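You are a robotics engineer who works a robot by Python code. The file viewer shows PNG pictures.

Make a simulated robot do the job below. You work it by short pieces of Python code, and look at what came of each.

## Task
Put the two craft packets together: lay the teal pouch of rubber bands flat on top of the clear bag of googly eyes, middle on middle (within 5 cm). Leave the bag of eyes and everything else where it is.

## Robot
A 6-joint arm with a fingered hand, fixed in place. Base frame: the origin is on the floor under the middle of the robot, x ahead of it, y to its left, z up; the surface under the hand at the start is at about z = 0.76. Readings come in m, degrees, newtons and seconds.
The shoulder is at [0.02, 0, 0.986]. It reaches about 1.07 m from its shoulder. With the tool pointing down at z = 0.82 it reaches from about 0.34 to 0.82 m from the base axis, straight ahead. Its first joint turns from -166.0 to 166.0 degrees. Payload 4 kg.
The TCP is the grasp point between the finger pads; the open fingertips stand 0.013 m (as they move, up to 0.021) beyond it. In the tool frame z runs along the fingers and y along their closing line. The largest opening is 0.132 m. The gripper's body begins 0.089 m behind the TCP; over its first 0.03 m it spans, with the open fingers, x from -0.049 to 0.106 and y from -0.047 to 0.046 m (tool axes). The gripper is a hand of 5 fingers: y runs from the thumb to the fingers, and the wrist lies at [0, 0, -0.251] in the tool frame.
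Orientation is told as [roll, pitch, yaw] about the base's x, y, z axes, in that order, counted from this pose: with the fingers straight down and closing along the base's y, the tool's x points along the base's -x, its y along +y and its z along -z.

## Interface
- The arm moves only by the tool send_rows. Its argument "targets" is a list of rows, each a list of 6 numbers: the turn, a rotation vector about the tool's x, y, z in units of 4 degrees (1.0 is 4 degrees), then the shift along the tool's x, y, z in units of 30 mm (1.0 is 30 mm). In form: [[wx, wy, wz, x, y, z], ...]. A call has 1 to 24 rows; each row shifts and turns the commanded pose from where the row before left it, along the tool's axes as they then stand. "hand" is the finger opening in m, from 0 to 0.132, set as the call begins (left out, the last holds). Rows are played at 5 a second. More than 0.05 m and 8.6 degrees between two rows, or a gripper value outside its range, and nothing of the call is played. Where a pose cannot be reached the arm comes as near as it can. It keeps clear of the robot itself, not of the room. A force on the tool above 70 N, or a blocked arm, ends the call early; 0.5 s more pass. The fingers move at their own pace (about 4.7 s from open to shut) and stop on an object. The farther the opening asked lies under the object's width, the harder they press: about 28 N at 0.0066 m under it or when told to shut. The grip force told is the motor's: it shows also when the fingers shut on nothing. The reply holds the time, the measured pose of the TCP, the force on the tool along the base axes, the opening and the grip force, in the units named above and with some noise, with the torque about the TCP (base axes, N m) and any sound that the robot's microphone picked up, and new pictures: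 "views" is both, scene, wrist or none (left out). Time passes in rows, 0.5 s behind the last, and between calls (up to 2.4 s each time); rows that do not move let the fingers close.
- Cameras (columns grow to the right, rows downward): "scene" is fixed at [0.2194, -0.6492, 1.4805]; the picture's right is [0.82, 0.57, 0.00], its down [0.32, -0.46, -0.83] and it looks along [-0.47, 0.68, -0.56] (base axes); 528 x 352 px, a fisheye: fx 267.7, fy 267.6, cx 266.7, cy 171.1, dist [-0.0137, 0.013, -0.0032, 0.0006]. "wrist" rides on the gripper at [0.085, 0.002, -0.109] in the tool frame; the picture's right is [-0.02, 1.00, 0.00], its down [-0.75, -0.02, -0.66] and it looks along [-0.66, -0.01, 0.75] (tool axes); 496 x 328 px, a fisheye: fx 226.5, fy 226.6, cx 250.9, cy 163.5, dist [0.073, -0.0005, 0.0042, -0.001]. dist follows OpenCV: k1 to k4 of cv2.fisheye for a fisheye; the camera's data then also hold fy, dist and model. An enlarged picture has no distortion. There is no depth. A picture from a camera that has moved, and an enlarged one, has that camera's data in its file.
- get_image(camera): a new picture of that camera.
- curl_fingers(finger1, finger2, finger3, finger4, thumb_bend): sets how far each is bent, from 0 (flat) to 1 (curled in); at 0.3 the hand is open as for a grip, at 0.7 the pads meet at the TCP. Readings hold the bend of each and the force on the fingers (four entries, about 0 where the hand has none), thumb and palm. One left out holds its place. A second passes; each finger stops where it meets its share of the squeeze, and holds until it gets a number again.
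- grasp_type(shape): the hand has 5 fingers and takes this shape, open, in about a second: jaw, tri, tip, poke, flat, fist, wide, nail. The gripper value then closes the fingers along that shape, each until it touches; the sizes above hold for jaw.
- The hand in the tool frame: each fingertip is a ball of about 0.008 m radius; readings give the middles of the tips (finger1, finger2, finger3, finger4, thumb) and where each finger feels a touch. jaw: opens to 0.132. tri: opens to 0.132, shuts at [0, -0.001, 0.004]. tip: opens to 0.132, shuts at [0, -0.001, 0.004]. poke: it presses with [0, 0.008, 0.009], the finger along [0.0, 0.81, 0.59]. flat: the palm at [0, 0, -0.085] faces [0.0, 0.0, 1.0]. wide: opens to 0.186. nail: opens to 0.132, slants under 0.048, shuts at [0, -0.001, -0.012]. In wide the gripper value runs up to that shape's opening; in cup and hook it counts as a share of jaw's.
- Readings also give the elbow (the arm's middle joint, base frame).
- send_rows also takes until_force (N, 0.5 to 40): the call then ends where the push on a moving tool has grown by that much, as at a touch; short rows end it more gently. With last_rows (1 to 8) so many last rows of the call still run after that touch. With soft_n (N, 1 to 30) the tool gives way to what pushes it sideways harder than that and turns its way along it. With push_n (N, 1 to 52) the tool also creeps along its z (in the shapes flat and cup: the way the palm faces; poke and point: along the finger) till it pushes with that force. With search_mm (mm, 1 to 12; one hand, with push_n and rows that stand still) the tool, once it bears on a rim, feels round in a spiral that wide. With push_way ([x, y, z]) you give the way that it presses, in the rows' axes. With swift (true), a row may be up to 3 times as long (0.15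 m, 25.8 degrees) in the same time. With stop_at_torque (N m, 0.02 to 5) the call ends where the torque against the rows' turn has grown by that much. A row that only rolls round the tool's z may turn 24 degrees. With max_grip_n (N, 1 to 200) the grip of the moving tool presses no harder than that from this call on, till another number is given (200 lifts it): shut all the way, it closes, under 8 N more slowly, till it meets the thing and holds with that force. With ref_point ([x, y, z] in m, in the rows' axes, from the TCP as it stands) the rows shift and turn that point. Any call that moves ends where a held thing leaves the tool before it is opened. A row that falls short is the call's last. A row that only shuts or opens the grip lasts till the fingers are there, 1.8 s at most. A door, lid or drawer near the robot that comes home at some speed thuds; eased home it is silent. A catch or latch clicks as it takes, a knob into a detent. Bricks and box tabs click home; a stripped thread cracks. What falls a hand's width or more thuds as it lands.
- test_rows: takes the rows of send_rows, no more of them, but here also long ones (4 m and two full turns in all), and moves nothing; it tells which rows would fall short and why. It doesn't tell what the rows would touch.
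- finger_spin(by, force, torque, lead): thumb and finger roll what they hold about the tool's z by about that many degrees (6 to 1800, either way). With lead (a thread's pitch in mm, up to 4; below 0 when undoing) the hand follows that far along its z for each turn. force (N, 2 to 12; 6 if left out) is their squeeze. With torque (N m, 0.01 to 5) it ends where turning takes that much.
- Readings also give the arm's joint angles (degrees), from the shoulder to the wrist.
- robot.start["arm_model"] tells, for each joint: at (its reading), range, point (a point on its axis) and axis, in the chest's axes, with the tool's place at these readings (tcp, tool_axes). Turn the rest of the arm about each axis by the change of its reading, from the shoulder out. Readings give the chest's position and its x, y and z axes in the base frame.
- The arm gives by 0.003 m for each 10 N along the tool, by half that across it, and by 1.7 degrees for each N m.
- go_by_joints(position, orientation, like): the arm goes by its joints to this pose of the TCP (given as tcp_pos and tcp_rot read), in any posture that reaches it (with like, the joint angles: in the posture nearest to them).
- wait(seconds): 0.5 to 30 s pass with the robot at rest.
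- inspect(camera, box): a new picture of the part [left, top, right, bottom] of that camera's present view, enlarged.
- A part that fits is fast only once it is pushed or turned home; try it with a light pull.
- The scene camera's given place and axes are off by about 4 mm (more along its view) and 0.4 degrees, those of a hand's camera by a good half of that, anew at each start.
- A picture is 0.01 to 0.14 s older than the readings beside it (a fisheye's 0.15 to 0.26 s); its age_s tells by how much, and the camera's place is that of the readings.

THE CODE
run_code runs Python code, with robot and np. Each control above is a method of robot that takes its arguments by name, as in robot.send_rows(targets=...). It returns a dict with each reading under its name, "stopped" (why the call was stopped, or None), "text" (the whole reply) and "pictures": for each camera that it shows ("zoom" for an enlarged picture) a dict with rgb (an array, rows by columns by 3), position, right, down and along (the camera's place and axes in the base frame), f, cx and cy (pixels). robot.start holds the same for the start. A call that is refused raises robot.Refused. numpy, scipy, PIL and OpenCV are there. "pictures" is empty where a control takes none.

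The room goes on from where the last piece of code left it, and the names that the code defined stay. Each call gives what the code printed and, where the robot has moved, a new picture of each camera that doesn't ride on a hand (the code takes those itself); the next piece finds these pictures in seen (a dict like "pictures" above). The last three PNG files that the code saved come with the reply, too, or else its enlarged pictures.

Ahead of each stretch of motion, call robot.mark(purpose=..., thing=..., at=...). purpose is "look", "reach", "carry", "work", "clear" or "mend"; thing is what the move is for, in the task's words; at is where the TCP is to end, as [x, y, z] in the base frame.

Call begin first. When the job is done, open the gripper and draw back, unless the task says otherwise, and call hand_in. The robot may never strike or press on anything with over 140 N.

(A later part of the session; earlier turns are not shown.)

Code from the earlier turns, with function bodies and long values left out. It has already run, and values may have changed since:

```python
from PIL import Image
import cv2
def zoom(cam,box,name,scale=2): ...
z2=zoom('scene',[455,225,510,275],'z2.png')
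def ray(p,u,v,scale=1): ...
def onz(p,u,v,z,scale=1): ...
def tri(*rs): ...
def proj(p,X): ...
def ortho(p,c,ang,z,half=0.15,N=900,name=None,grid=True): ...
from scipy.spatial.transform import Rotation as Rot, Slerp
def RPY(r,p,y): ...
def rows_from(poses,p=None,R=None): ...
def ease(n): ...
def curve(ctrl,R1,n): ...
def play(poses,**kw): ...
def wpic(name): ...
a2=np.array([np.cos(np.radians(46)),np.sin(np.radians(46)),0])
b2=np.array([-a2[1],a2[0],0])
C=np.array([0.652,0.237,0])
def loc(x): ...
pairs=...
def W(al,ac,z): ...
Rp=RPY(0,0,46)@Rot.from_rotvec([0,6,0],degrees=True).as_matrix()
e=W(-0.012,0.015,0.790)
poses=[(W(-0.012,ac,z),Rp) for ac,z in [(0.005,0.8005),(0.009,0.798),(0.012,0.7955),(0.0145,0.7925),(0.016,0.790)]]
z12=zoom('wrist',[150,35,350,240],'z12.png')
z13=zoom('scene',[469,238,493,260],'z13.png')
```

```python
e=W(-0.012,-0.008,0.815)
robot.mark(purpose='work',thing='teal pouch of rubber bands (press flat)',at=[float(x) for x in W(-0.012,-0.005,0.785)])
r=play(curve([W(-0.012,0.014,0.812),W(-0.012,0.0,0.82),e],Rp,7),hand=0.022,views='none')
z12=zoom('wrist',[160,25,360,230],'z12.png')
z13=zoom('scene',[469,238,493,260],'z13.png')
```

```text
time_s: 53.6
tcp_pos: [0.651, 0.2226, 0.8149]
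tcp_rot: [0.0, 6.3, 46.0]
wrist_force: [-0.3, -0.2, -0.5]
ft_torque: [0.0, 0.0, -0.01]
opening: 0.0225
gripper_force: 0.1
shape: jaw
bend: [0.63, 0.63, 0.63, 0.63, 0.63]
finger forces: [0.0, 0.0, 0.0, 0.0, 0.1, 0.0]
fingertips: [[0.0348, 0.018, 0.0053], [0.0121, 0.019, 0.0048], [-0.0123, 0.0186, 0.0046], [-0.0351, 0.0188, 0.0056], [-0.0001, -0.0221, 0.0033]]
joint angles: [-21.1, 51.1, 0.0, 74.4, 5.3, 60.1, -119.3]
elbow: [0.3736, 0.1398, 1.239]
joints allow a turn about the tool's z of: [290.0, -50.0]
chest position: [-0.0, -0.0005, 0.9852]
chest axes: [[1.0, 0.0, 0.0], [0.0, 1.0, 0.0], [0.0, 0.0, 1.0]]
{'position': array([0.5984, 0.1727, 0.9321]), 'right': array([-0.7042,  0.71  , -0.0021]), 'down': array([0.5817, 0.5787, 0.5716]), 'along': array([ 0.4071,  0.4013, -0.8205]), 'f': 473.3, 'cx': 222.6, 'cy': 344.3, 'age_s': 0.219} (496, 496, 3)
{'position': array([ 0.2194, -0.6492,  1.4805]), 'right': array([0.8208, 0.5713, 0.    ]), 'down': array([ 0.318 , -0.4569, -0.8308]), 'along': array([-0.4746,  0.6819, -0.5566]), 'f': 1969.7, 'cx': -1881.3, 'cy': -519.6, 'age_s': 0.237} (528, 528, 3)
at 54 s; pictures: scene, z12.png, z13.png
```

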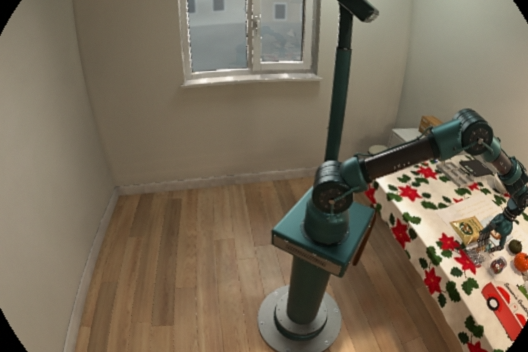

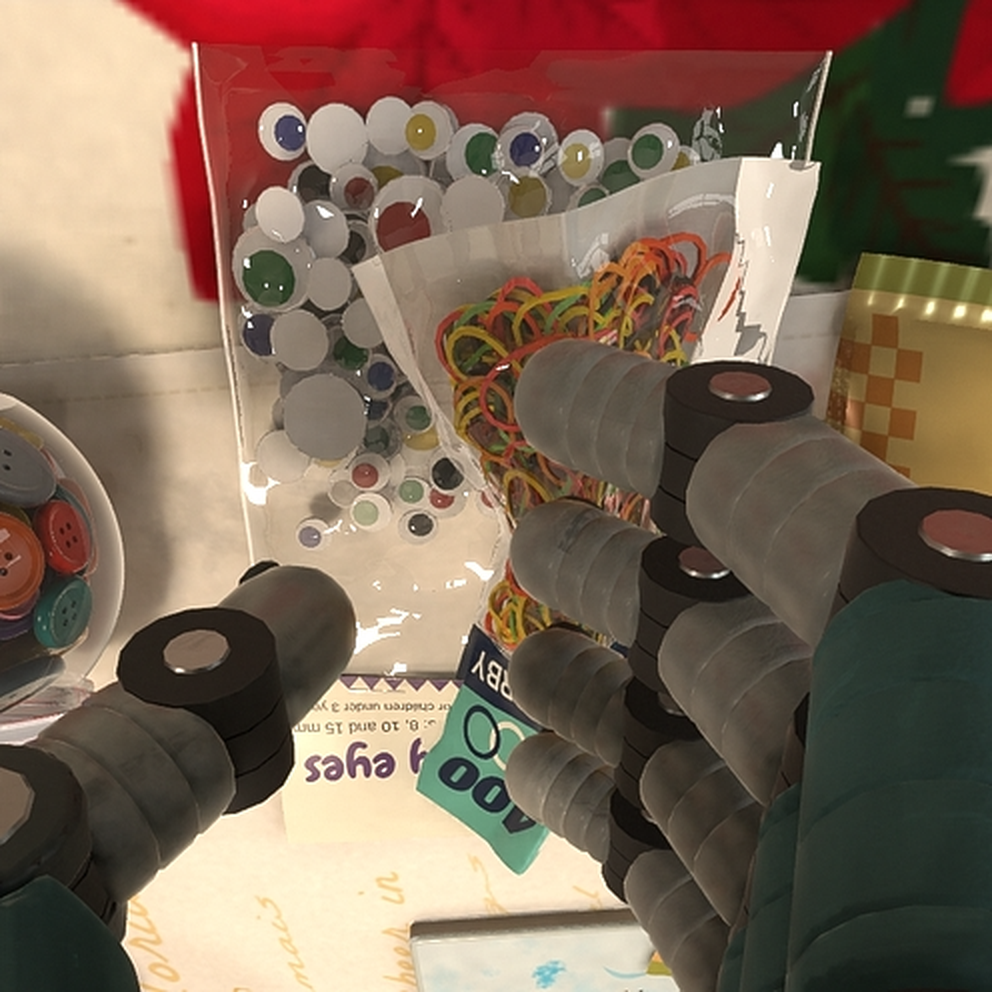

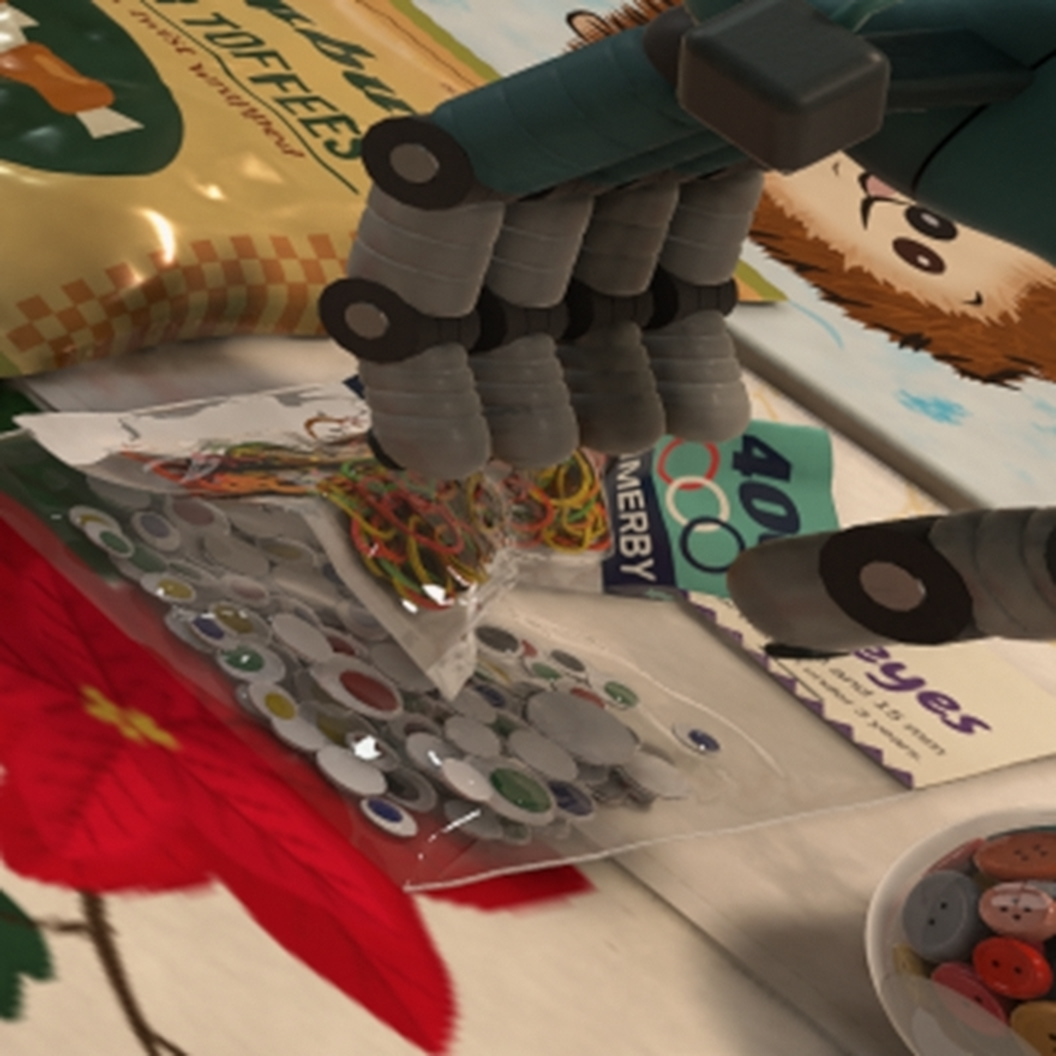

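```python
for k,(p,q) in {'bottom ridge':((312,497),(562,213)),'head ridge':((828,430),(522,873)),'navy near':((604,593),(475,624)),'corner near':((449,701),(352,264)),'corner far':((15,420),(820,162))}.items():
    x,e=tri(ray(z13,*p,2),ray(z12,*q,2));print(k,loc(x),round(e[0],4))
robot.mark(purpose='work',thing='teal pouch of rubber bands (press flat)',at=[float(x) for x in W(-0.010,-0.004,0.782)])
poses=[(W(-0.010,ac,z),Rp) for ac,z in [(-0.009,0.811),(-0.009,0.807),(-0.008,0.803),(-0.007,0.799),(-0.006,0.795),(-0.005,0.792),(-0.005,0.789),(-0.005,0.786),(-0.005,0.784),(-0.005,0.782),(-0.005,0.780),(-0.005,0.778),(-0.005,0.776)]]
r=play(poses,until_force=6,views='none')
z12=zoom('wrist',[160,35,360,240],'z12.png')
z13=zoom('scene',[469,238,493,260],'z13.png')
```

```text
bottom ridge [-0.0642  0.0066  0.8015] 0.0011
head ridge [0.0676 0.005  0.7887] 0.0028
navy near [ 0.0195 -0.0044  0.7626] 0.0022
corner near [-0.0536 -0.0231  0.7767] 0.002
corner far [-0.0659  0.0478  0.7709] 0.0013
time_s: 57.6
tcp_pos: [0.6502, 0.2274, 0.7816]
tcp_rot: [0.1, 6.3, 46.0]
wrist_force: [-0.8, -0.1, 3.5]
ft_torque: [0.03, 0.07, -0.01]
opening: 0.0215
gripper_force: 0.0
shape: jaw
bend: [0.63, 0.64, 0.64, 0.64, 0.64]
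finger forces: [0.0, 0.0, 0.1, 0.1, 0.0, 0.0]
fingertips: [[0.0347, 0.0195, 0.0049], [0.0121, 0.019, 0.0048], [-0.0118, 0.0185, 0.0051], [-0.0351, 0.0188, 0.0056], [-0.0003, -0.0214, 0.0032]]
joint angles: [-21.4, 53.6, 0.0, 74.8, 4.6, 57.2, -118.3]
elbow: [0.3838, 0.1446, 1.2225]
joints allow a turn about the tool's z of: [290.0, -50.0]
chest position: [-0.0001, -0.0005, 0.9852]
chest axes: [[1.0, 0.0, 0.0001], [0.0, 1.0, 0.0], [-0.0001, 0.0, 1.0]]
stopped in row 13: the force on the tool changed by as much as was asked; the commanded pose now lies on the row's line, as far along as the tool got
{'position': array([0.5976, 0.1776, 0.899 ]), 'right': array([-0.7043,  0.7099, -0.0005]), 'down': array([0.5824, 0.578 , 0.5716]), 'along': array([ 0.4061,  0.4023, -0.8205]), 'f': 478.9, 'cx': 222.8, 'cy': 317.8, 'age_s': 0.225} (496, 496, 3)
{'position': array([ 0.2194, -0.6492,  1.4805]), 'right': array([0.8208, 0.5713, 0.    ]), 'down': array([ 0.318 , -0.4569, -0.8308]), 'along': array([-0.4746,  0.6819, -0.5566]), 'f': 1969.7, 'cx': -1881.3, 'cy': -519.6, 'age_s': 0.229} (528, 528, 3)
at 58 s; pictures: scene, z12.png, z13.png
```

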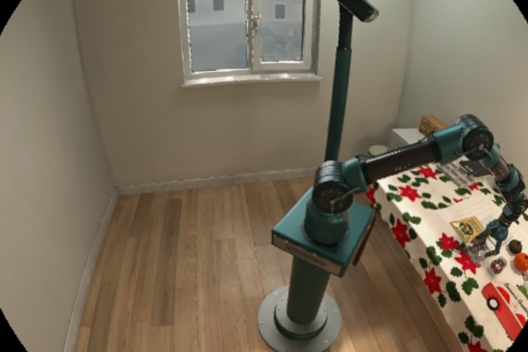

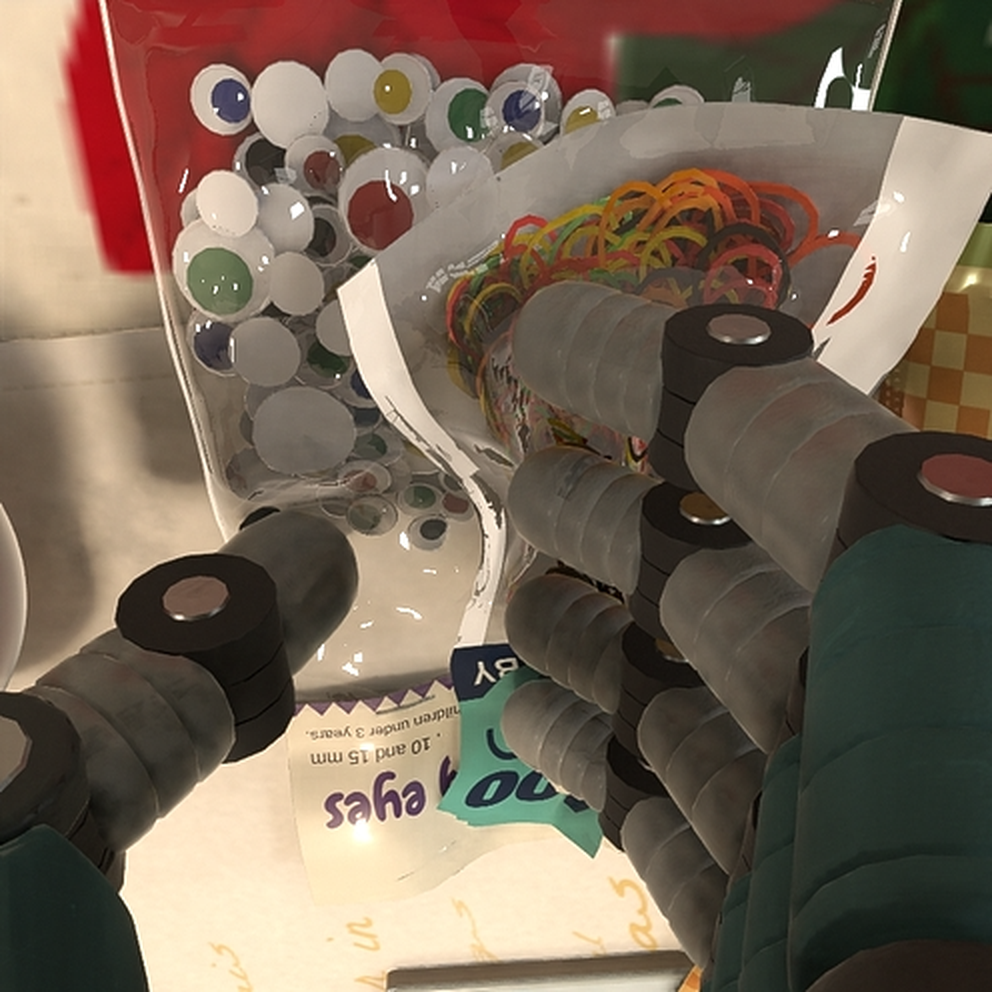

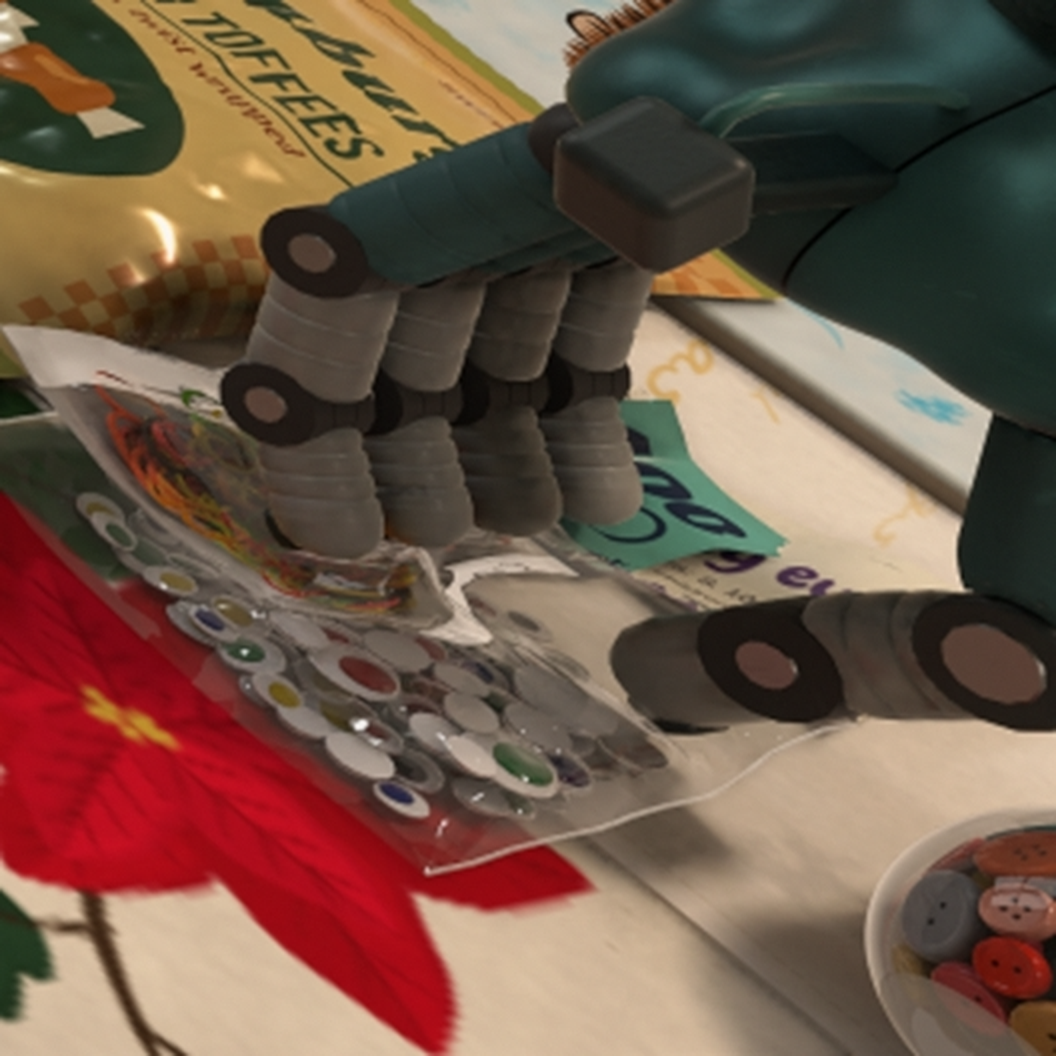

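```python
e=W(-0.005,0.022,0.845)
robot.mark(purpose='clear',thing='teal pouch of rubber bands',at=[float(x) for x in e])
r=play(curve([W(-0.008,-0.005,0.82),W(-0.006,0.008,0.845),e],Rp,9),hand=0.04,views='none')
z12=zoom('wrist',[160,25,350,210],'z12.png')
z13=zoom('scene',[469,238,493,260],'z13.png')
```

```text
time_s: 60.7
tcp_pos: [0.6333, 0.248, 0.8437]
tcp_rot: [-0.1, 5.7, 45.9]
wrist_force: [0.2, -1.0, 0.7]
ft_torque: [0.01, 0.0, 0.0]
opening: 0.0411
gripper_force: 0.0
shape: jaw
bend: [0.58, 0.58, 0.58, 0.58, 0.57]
finger forces: [0.0, 0.0, 0.0, 0.0, 0.0, 0.0]
fingertips: [[0.0341, 0.0286, 0.0048], [0.0116, 0.0281, 0.0047], [-0.0115, 0.0281, 0.005], [-0.0353, 0.0282, 0.0046], [0.0003, -0.0315, 0.0024]]
joint angles: [-23.5, 48.0, 0.0, 75.8, 4.8, 61.3, -116.6]
elbow: [0.3548, 0.1469, 1.2579]
joints allow a turn about the tool's z of: [290.0, -50.0]
chest position: [-0.0, -0.0005, 0.9852]
chest axes: [[1.0, 0.0, 0.0], [0.0, 1.0, 0.0], [0.0, 0.0, 1.0]]
{'position': array([0.5797, 0.1969, 0.962 ]), 'right': array([-0.7047,  0.7095, -0.0043]), 'down': array([0.5771, 0.5768, 0.5781]), 'along': array([ 0.4126,  0.4049, -0.8159]), 'f': 505.3, 'cx': 235.9, 'cy': 374.1, 'age_s': 0.226} (496, 496, 3)
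{'position': array([ 0.2194, -0.6492,  1.4805]), 'right': array([0.8208, 0.5713, 0.    ]), 'down': array([ 0.318 , -0.4569, -0.8308]), 'along': array([-0.4746,  0.6819, -0.5566]), 'f': 1969.7, 'cx': -1881.3, 'cy': -519.6, 'age_s': 0.243} (528, 528, 3)
at 62 s; pictures: scene, z12.png, z13.png
```

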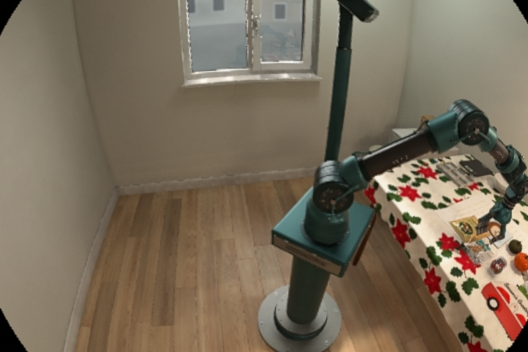

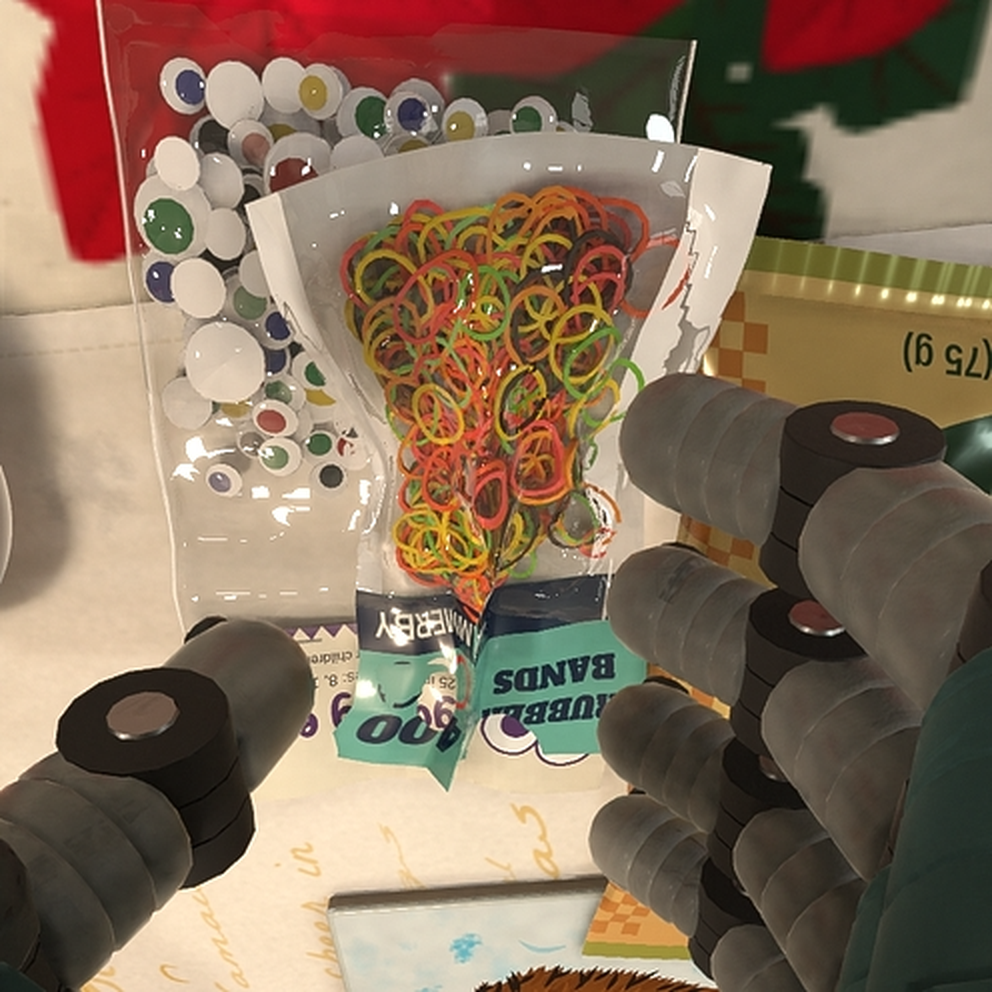

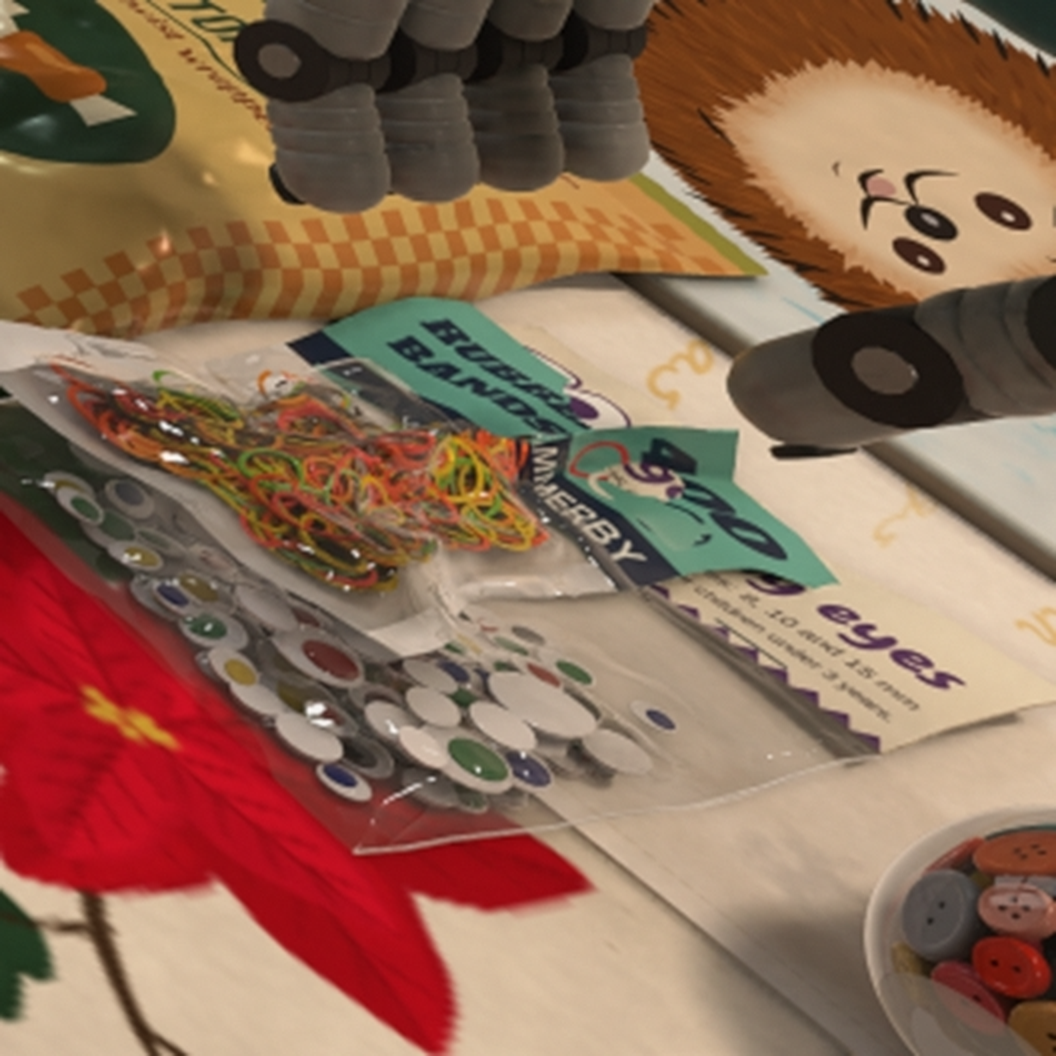

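```python
for k,(p,q) in {'head ridge':((738,431),(447,792)),'head near':((839,582),(337,757)),'navy near':((618,590),(357,592)),'navy far':((286,344),(650,570)),'corner near':((405,657),(247,202)),'orange tip':((528,448),(475,615)),'yellow':((470,480),(440,540)),
 'bag corner':((354,853),(100,-8)),'blue eye':((341,776),(189,86)),'green eye':((477,759),(168,225)),'red eye':((330,655),(292,178)),'single':((659,717),(221,481)),'card':((1,1),(1,1))}.items():
    if k=='card':continue
    x,e=tri(ray(z13,*p,2),ray(z12,*q,2));print(k,loc(x),round(e[0],4))
za=robot.inspect(camera='scene',box=[455,225,510,275])['pictures']['zoom']
r=robot.wait(seconds=2)
zb=zoom('scene',[455,225,510,275],'zb.png')
z14=zoom('wrist',[150,10,360,215],'z14.png')
d=np.abs(cv2.GaussianBlur(za['rgb'],(3,3),0).astype(int)-cv2.GaussianBlur(zb['rgb'],(3,3),0)).max(-1)
d0=np.abs(cv2.GaussianBlur(z2['rgb'],(3,3),0).astype(int)-cv2.GaussianBlur(zb['rgb'],(3,3),0)).max(-1)
Image.fromarray(np.clip(np.hstack([d,d0])*3,0,255).astype(np.uint8)).save('diff.png')
```

```text
head ridge [0.0651 0.0129 0.7784] 0.0023
head near [ 0.0638 -0.0136  0.7657] 0.0021
navy near [ 0.0205 -0.0054  0.7643] 0.0021
navy far [0.0159 0.0565 0.7645] 0.0028
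corner near [-0.0567 -0.0151  0.7799] 0.0023
orange tip [0.0199 0.0194 0.7775] 0.0029
yellow [0.0023 0.0145 0.7771] 0.001
bag corner [-0.0846 -0.0384  0.7601] 0.0023
blue eye [-0.0719 -0.0258  0.7613] 0.002
green eye [-0.0522 -0.0312  0.7692] 0.002
red eye [-0.0592 -0.0086  0.7712] 0.0019
single [-0.0057 -0.0302  0.7669] 0.0022
{'position': array([ 0.2194, -0.6492,  1.4805]), 'right': array([0.8208, 0.5713, 0.    ]), 'down': array([ 0.318 , -0.4569, -0.8308]), 'along': array([-0.4746,  0.6819, -0.5566]), 'f': 981.3, 'cx': -852.4, 'cy': -153.0, 'age_s': 0.244} (528, 528, 3)
{'position': array([0.5798, 0.1968, 0.9619]), 'right': array([-0.7047,  0.7095, -0.004 ]), 'down': array([0.5773, 0.5767, 0.578 ]), 'along': array([ 0.4124,  0.4051, -0.816 ]), 'f': 439.3, 'cx': 236.8, 'cy': 375.9, 'age_s': 0.233} (496, 496, 3)
at 67 s; pictures: scene, zb.png, z14.png, diff.png
```

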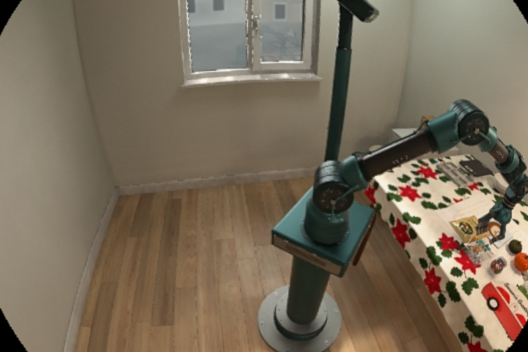

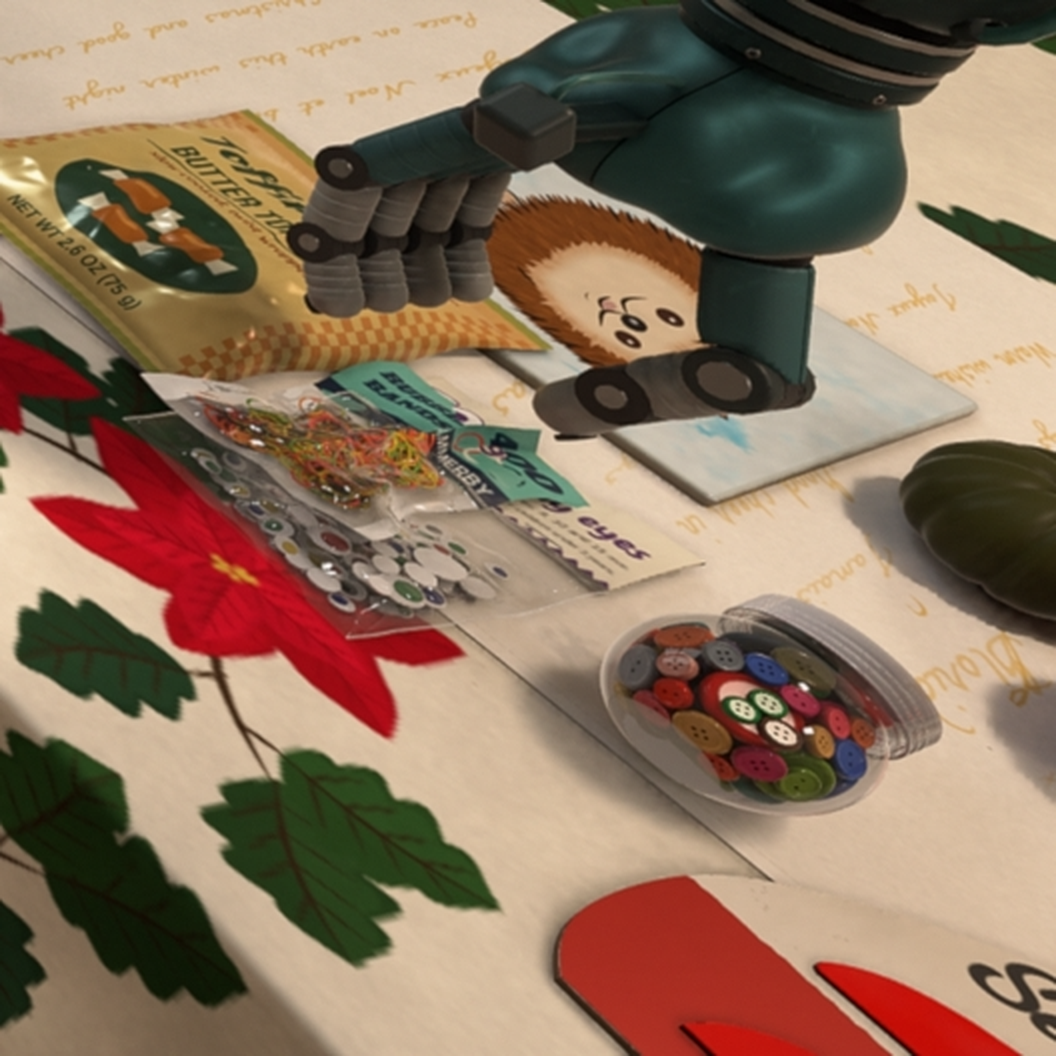

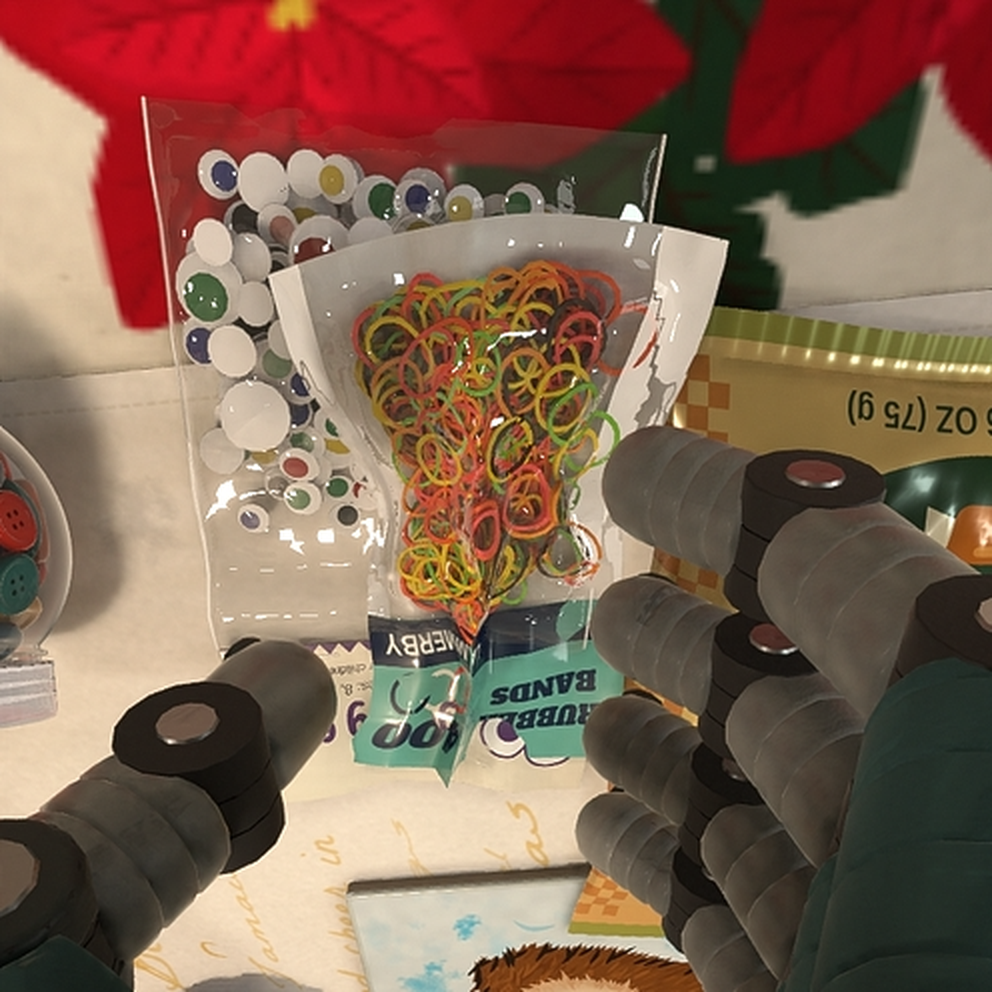

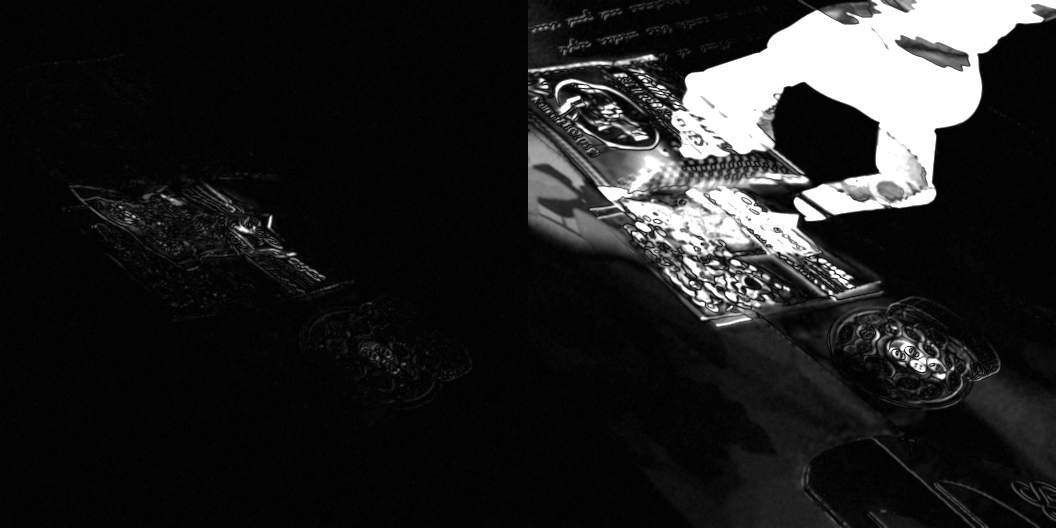

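```python
box=[150,10,360,215]
A=z14
r=robot.wait(seconds=2)
B=robot.inspect(camera='wrist',box=box)['pictures']['zoom']
g0=cv2.cvtColor(A['rgb'],cv2.COLOR_RGB2GRAY);g1=cv2.cvtColor(B['rgb'],cv2.COLOR_RGB2GRAY)
names={'table dot':(705,163),'petal':(690,70),'blue eye':(222,175),'green eye':(205,295),'single':(252,517),'pouch corner':(727,240),'ring':(440,452),'ring2':(530,503),'400':(410,738),'BANDS':(545,693),'ridge':(445,780),'toffee':(900,408),'jar':(18,588)}
pts=np.array([[[x/2,y/2]] for x,y in names.values()],np.float32)
q,st,_=cv2.calcOpticalFlowPyrLK(g0,g1,pts,None,winSize=(21,21))
for n,dv in zip(names,(q-pts)[:,0]): print(n,np.round(dv*0.46,2),'mm')
z15=zoom('wrist',[205,125,290,190],'z15.png')
z16=zoom('scene',[469,238,493,260],'z16.png')
```

```text
table dot [-0.01  0.  ] mm
petal [0.22 0.15] mm
blue eye [-0.33 -0.05] mm
green eye [-0.16 -0.01] mm
single [-0.   -0.02] mm
pouch corner [-0.43 -0.94] mm
ring [-0.16 -0.38] mm
ring2 [-0.2  -0.43] mm
400 [0.57 0.01] mm
BANDS [ 0.12 -1.12] mm
ridge [ 0.55 -0.19] mm
toffee [-0.07  0.03] mm
jar [ 0.   -0.02] mm
{'position': array([0.5798, 0.1968, 0.9619]), 'right': array([-0.7047,  0.7095, -0.004 ]), 'down': array([0.5773, 0.5767, 0.5781]), 'along': array([ 0.4124,  0.4051, -0.816 ]), 'f': 1299.6, 'cx': 268.2, 'cy': 283.0, 'age_s': 0.215} (496, 496, 3)
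{'position': array([ 0.2194, -0.6492,  1.4805]), 'right': array([0.8208, 0.5713, 0.    ]), 'down': array([ 0.318 , -0.4569, -0.8308]), 'along': array([-0.4746,  0.6819, -0.5566]), 'f': 1969.7, 'cx': -1881.3, 'cy': -519.6, 'age_s': 0.214} (528, 528, 3)
at 71 s; pictures: scene, z15.png, z16.png
```

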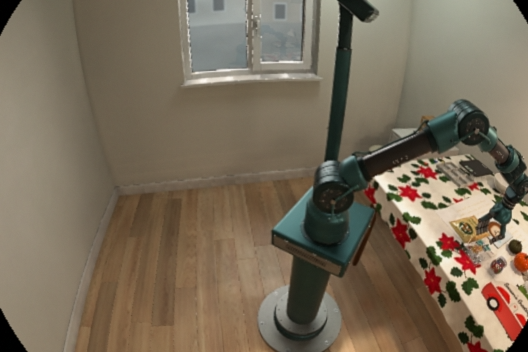

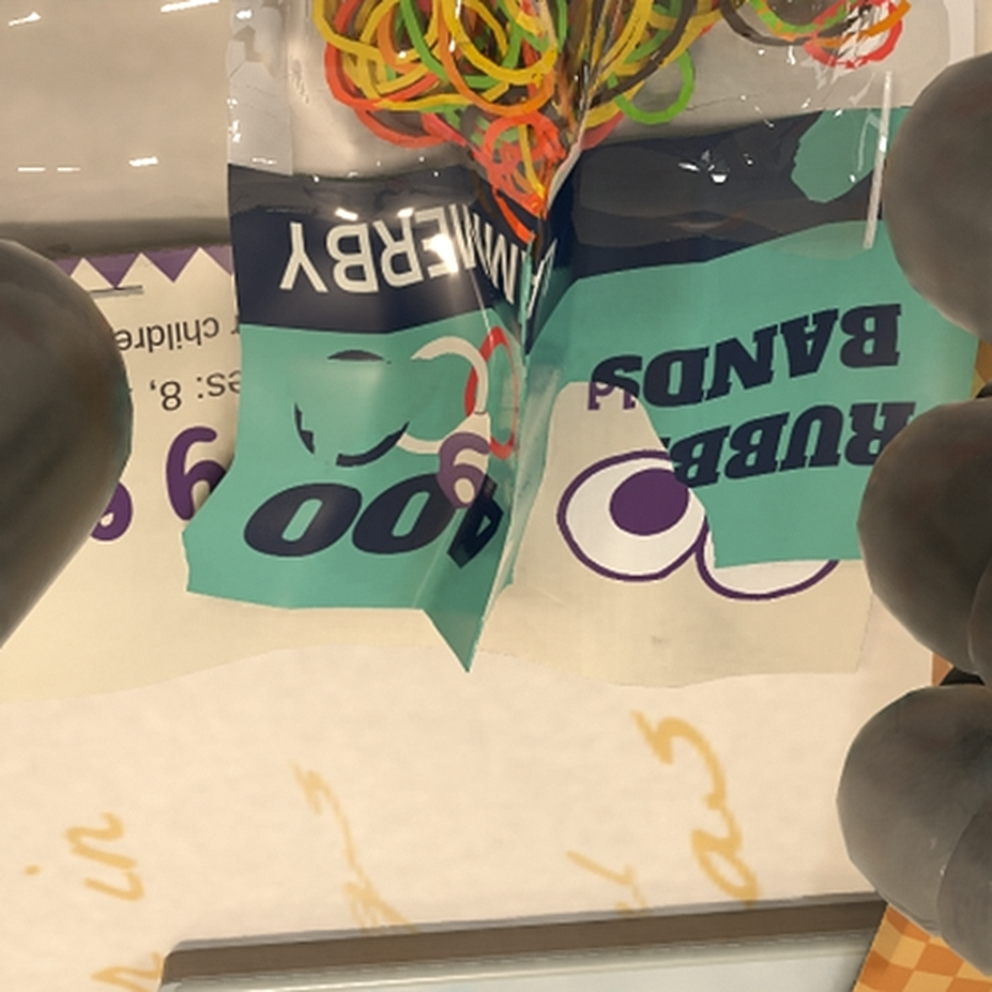

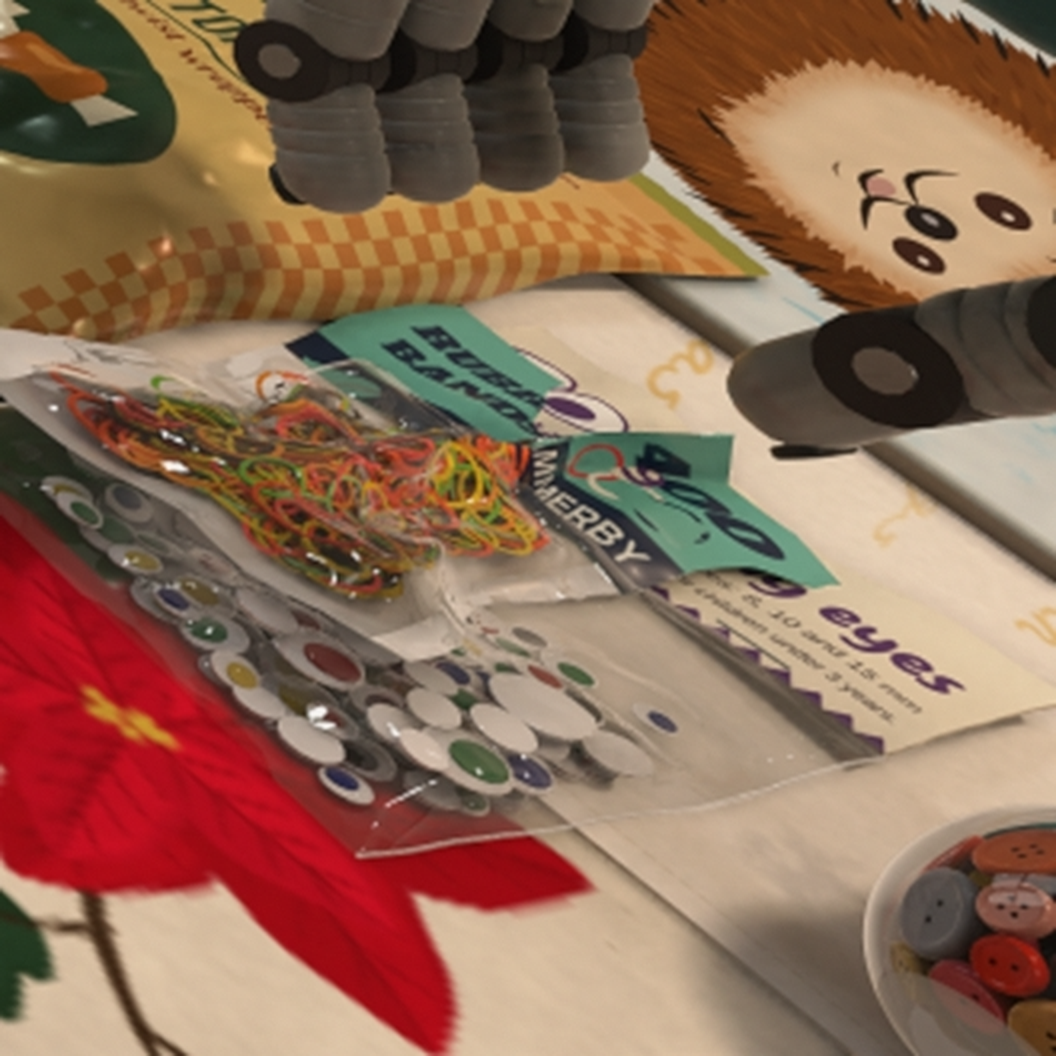

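```python
e=W(-0.03,0.03,0.95)
robot.mark(purpose='clear',thing='teal pouch of rubber bands',at=[float(x) for x in e])
r=play(curve([W(-0.008,0.023,0.90),e],RPY(0,0,46),13),hand=0.132,views='none')
wf=wpic('wf.png')
z17=zoom('wrist',[185,25,300,140],'z17.png')
z18=zoom('scene',[455,225,510,275],'z18.png')
```

```text
time_s: 73.8
tcp_pos: [0.6084, 0.2341, 0.9496]
tcp_rot: [0.0, -0.1, 46.0]
wrist_force: [0.8, 0.3, 0.5]
ft_torque: [-0.01, -0.01, -0.01]
opening: 0.1318
gripper_force: 0.1
shape: jaw
bend: [0.3, 0.3, 0.3, 0.3, 0.3]
finger forces: [0.0, 0.1, 0.0, 0.0, 0.0, 0.0]
fingertips: [[0.0349, 0.074, 0.006], [0.0128, 0.074, 0.0052], [-0.0112, 0.0735, 0.0054], [-0.035, 0.0738, 0.0053], [-0.0008, -0.076, 0.0027]]
joint angles: [-21.8, 35.7, 0.0, 82.1, 0.2, 62.1, -114.4]
elbow: [0.2997, 0.1106, 1.3307]
joints allow a turn about the tool's z of: [280.0, -50.0]
chest position: [-0.0, -0.0005, 0.9852]
chest axes: [[1.0, 0.0, 0.0], [0.0, 1.0, 0.0], [0.0, 0.0, 1.0]]
{'position': array([0.5471, 0.1742, 1.0569]), 'right': array([-0.7056,  0.7086, -0.0025]), 'down': array([0.5316, 0.5317, 0.6593]), 'along': array([ 0.4685,  0.4639, -0.7518]), 'f': 838.8, 'cx': 284.3, 'cy': 583.1, 'age_s': 0.222} (496, 496, 3)
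{'position': array([ 0.2194, -0.6492,  1.4805]), 'right': array([0.8208, 0.5713, 0.    ]), 'down': array([ 0.318 , -0.4569, -0.8308]), 'along': array([-0.4746,  0.6819, -0.5566]), 'f': 981.3, 'cx': -852.4, 'cy': -153.0, 'age_s': 0.221} (528, 528, 3)
at 74 s; pictures: scene, wf.png, z17.png, z18.png
```

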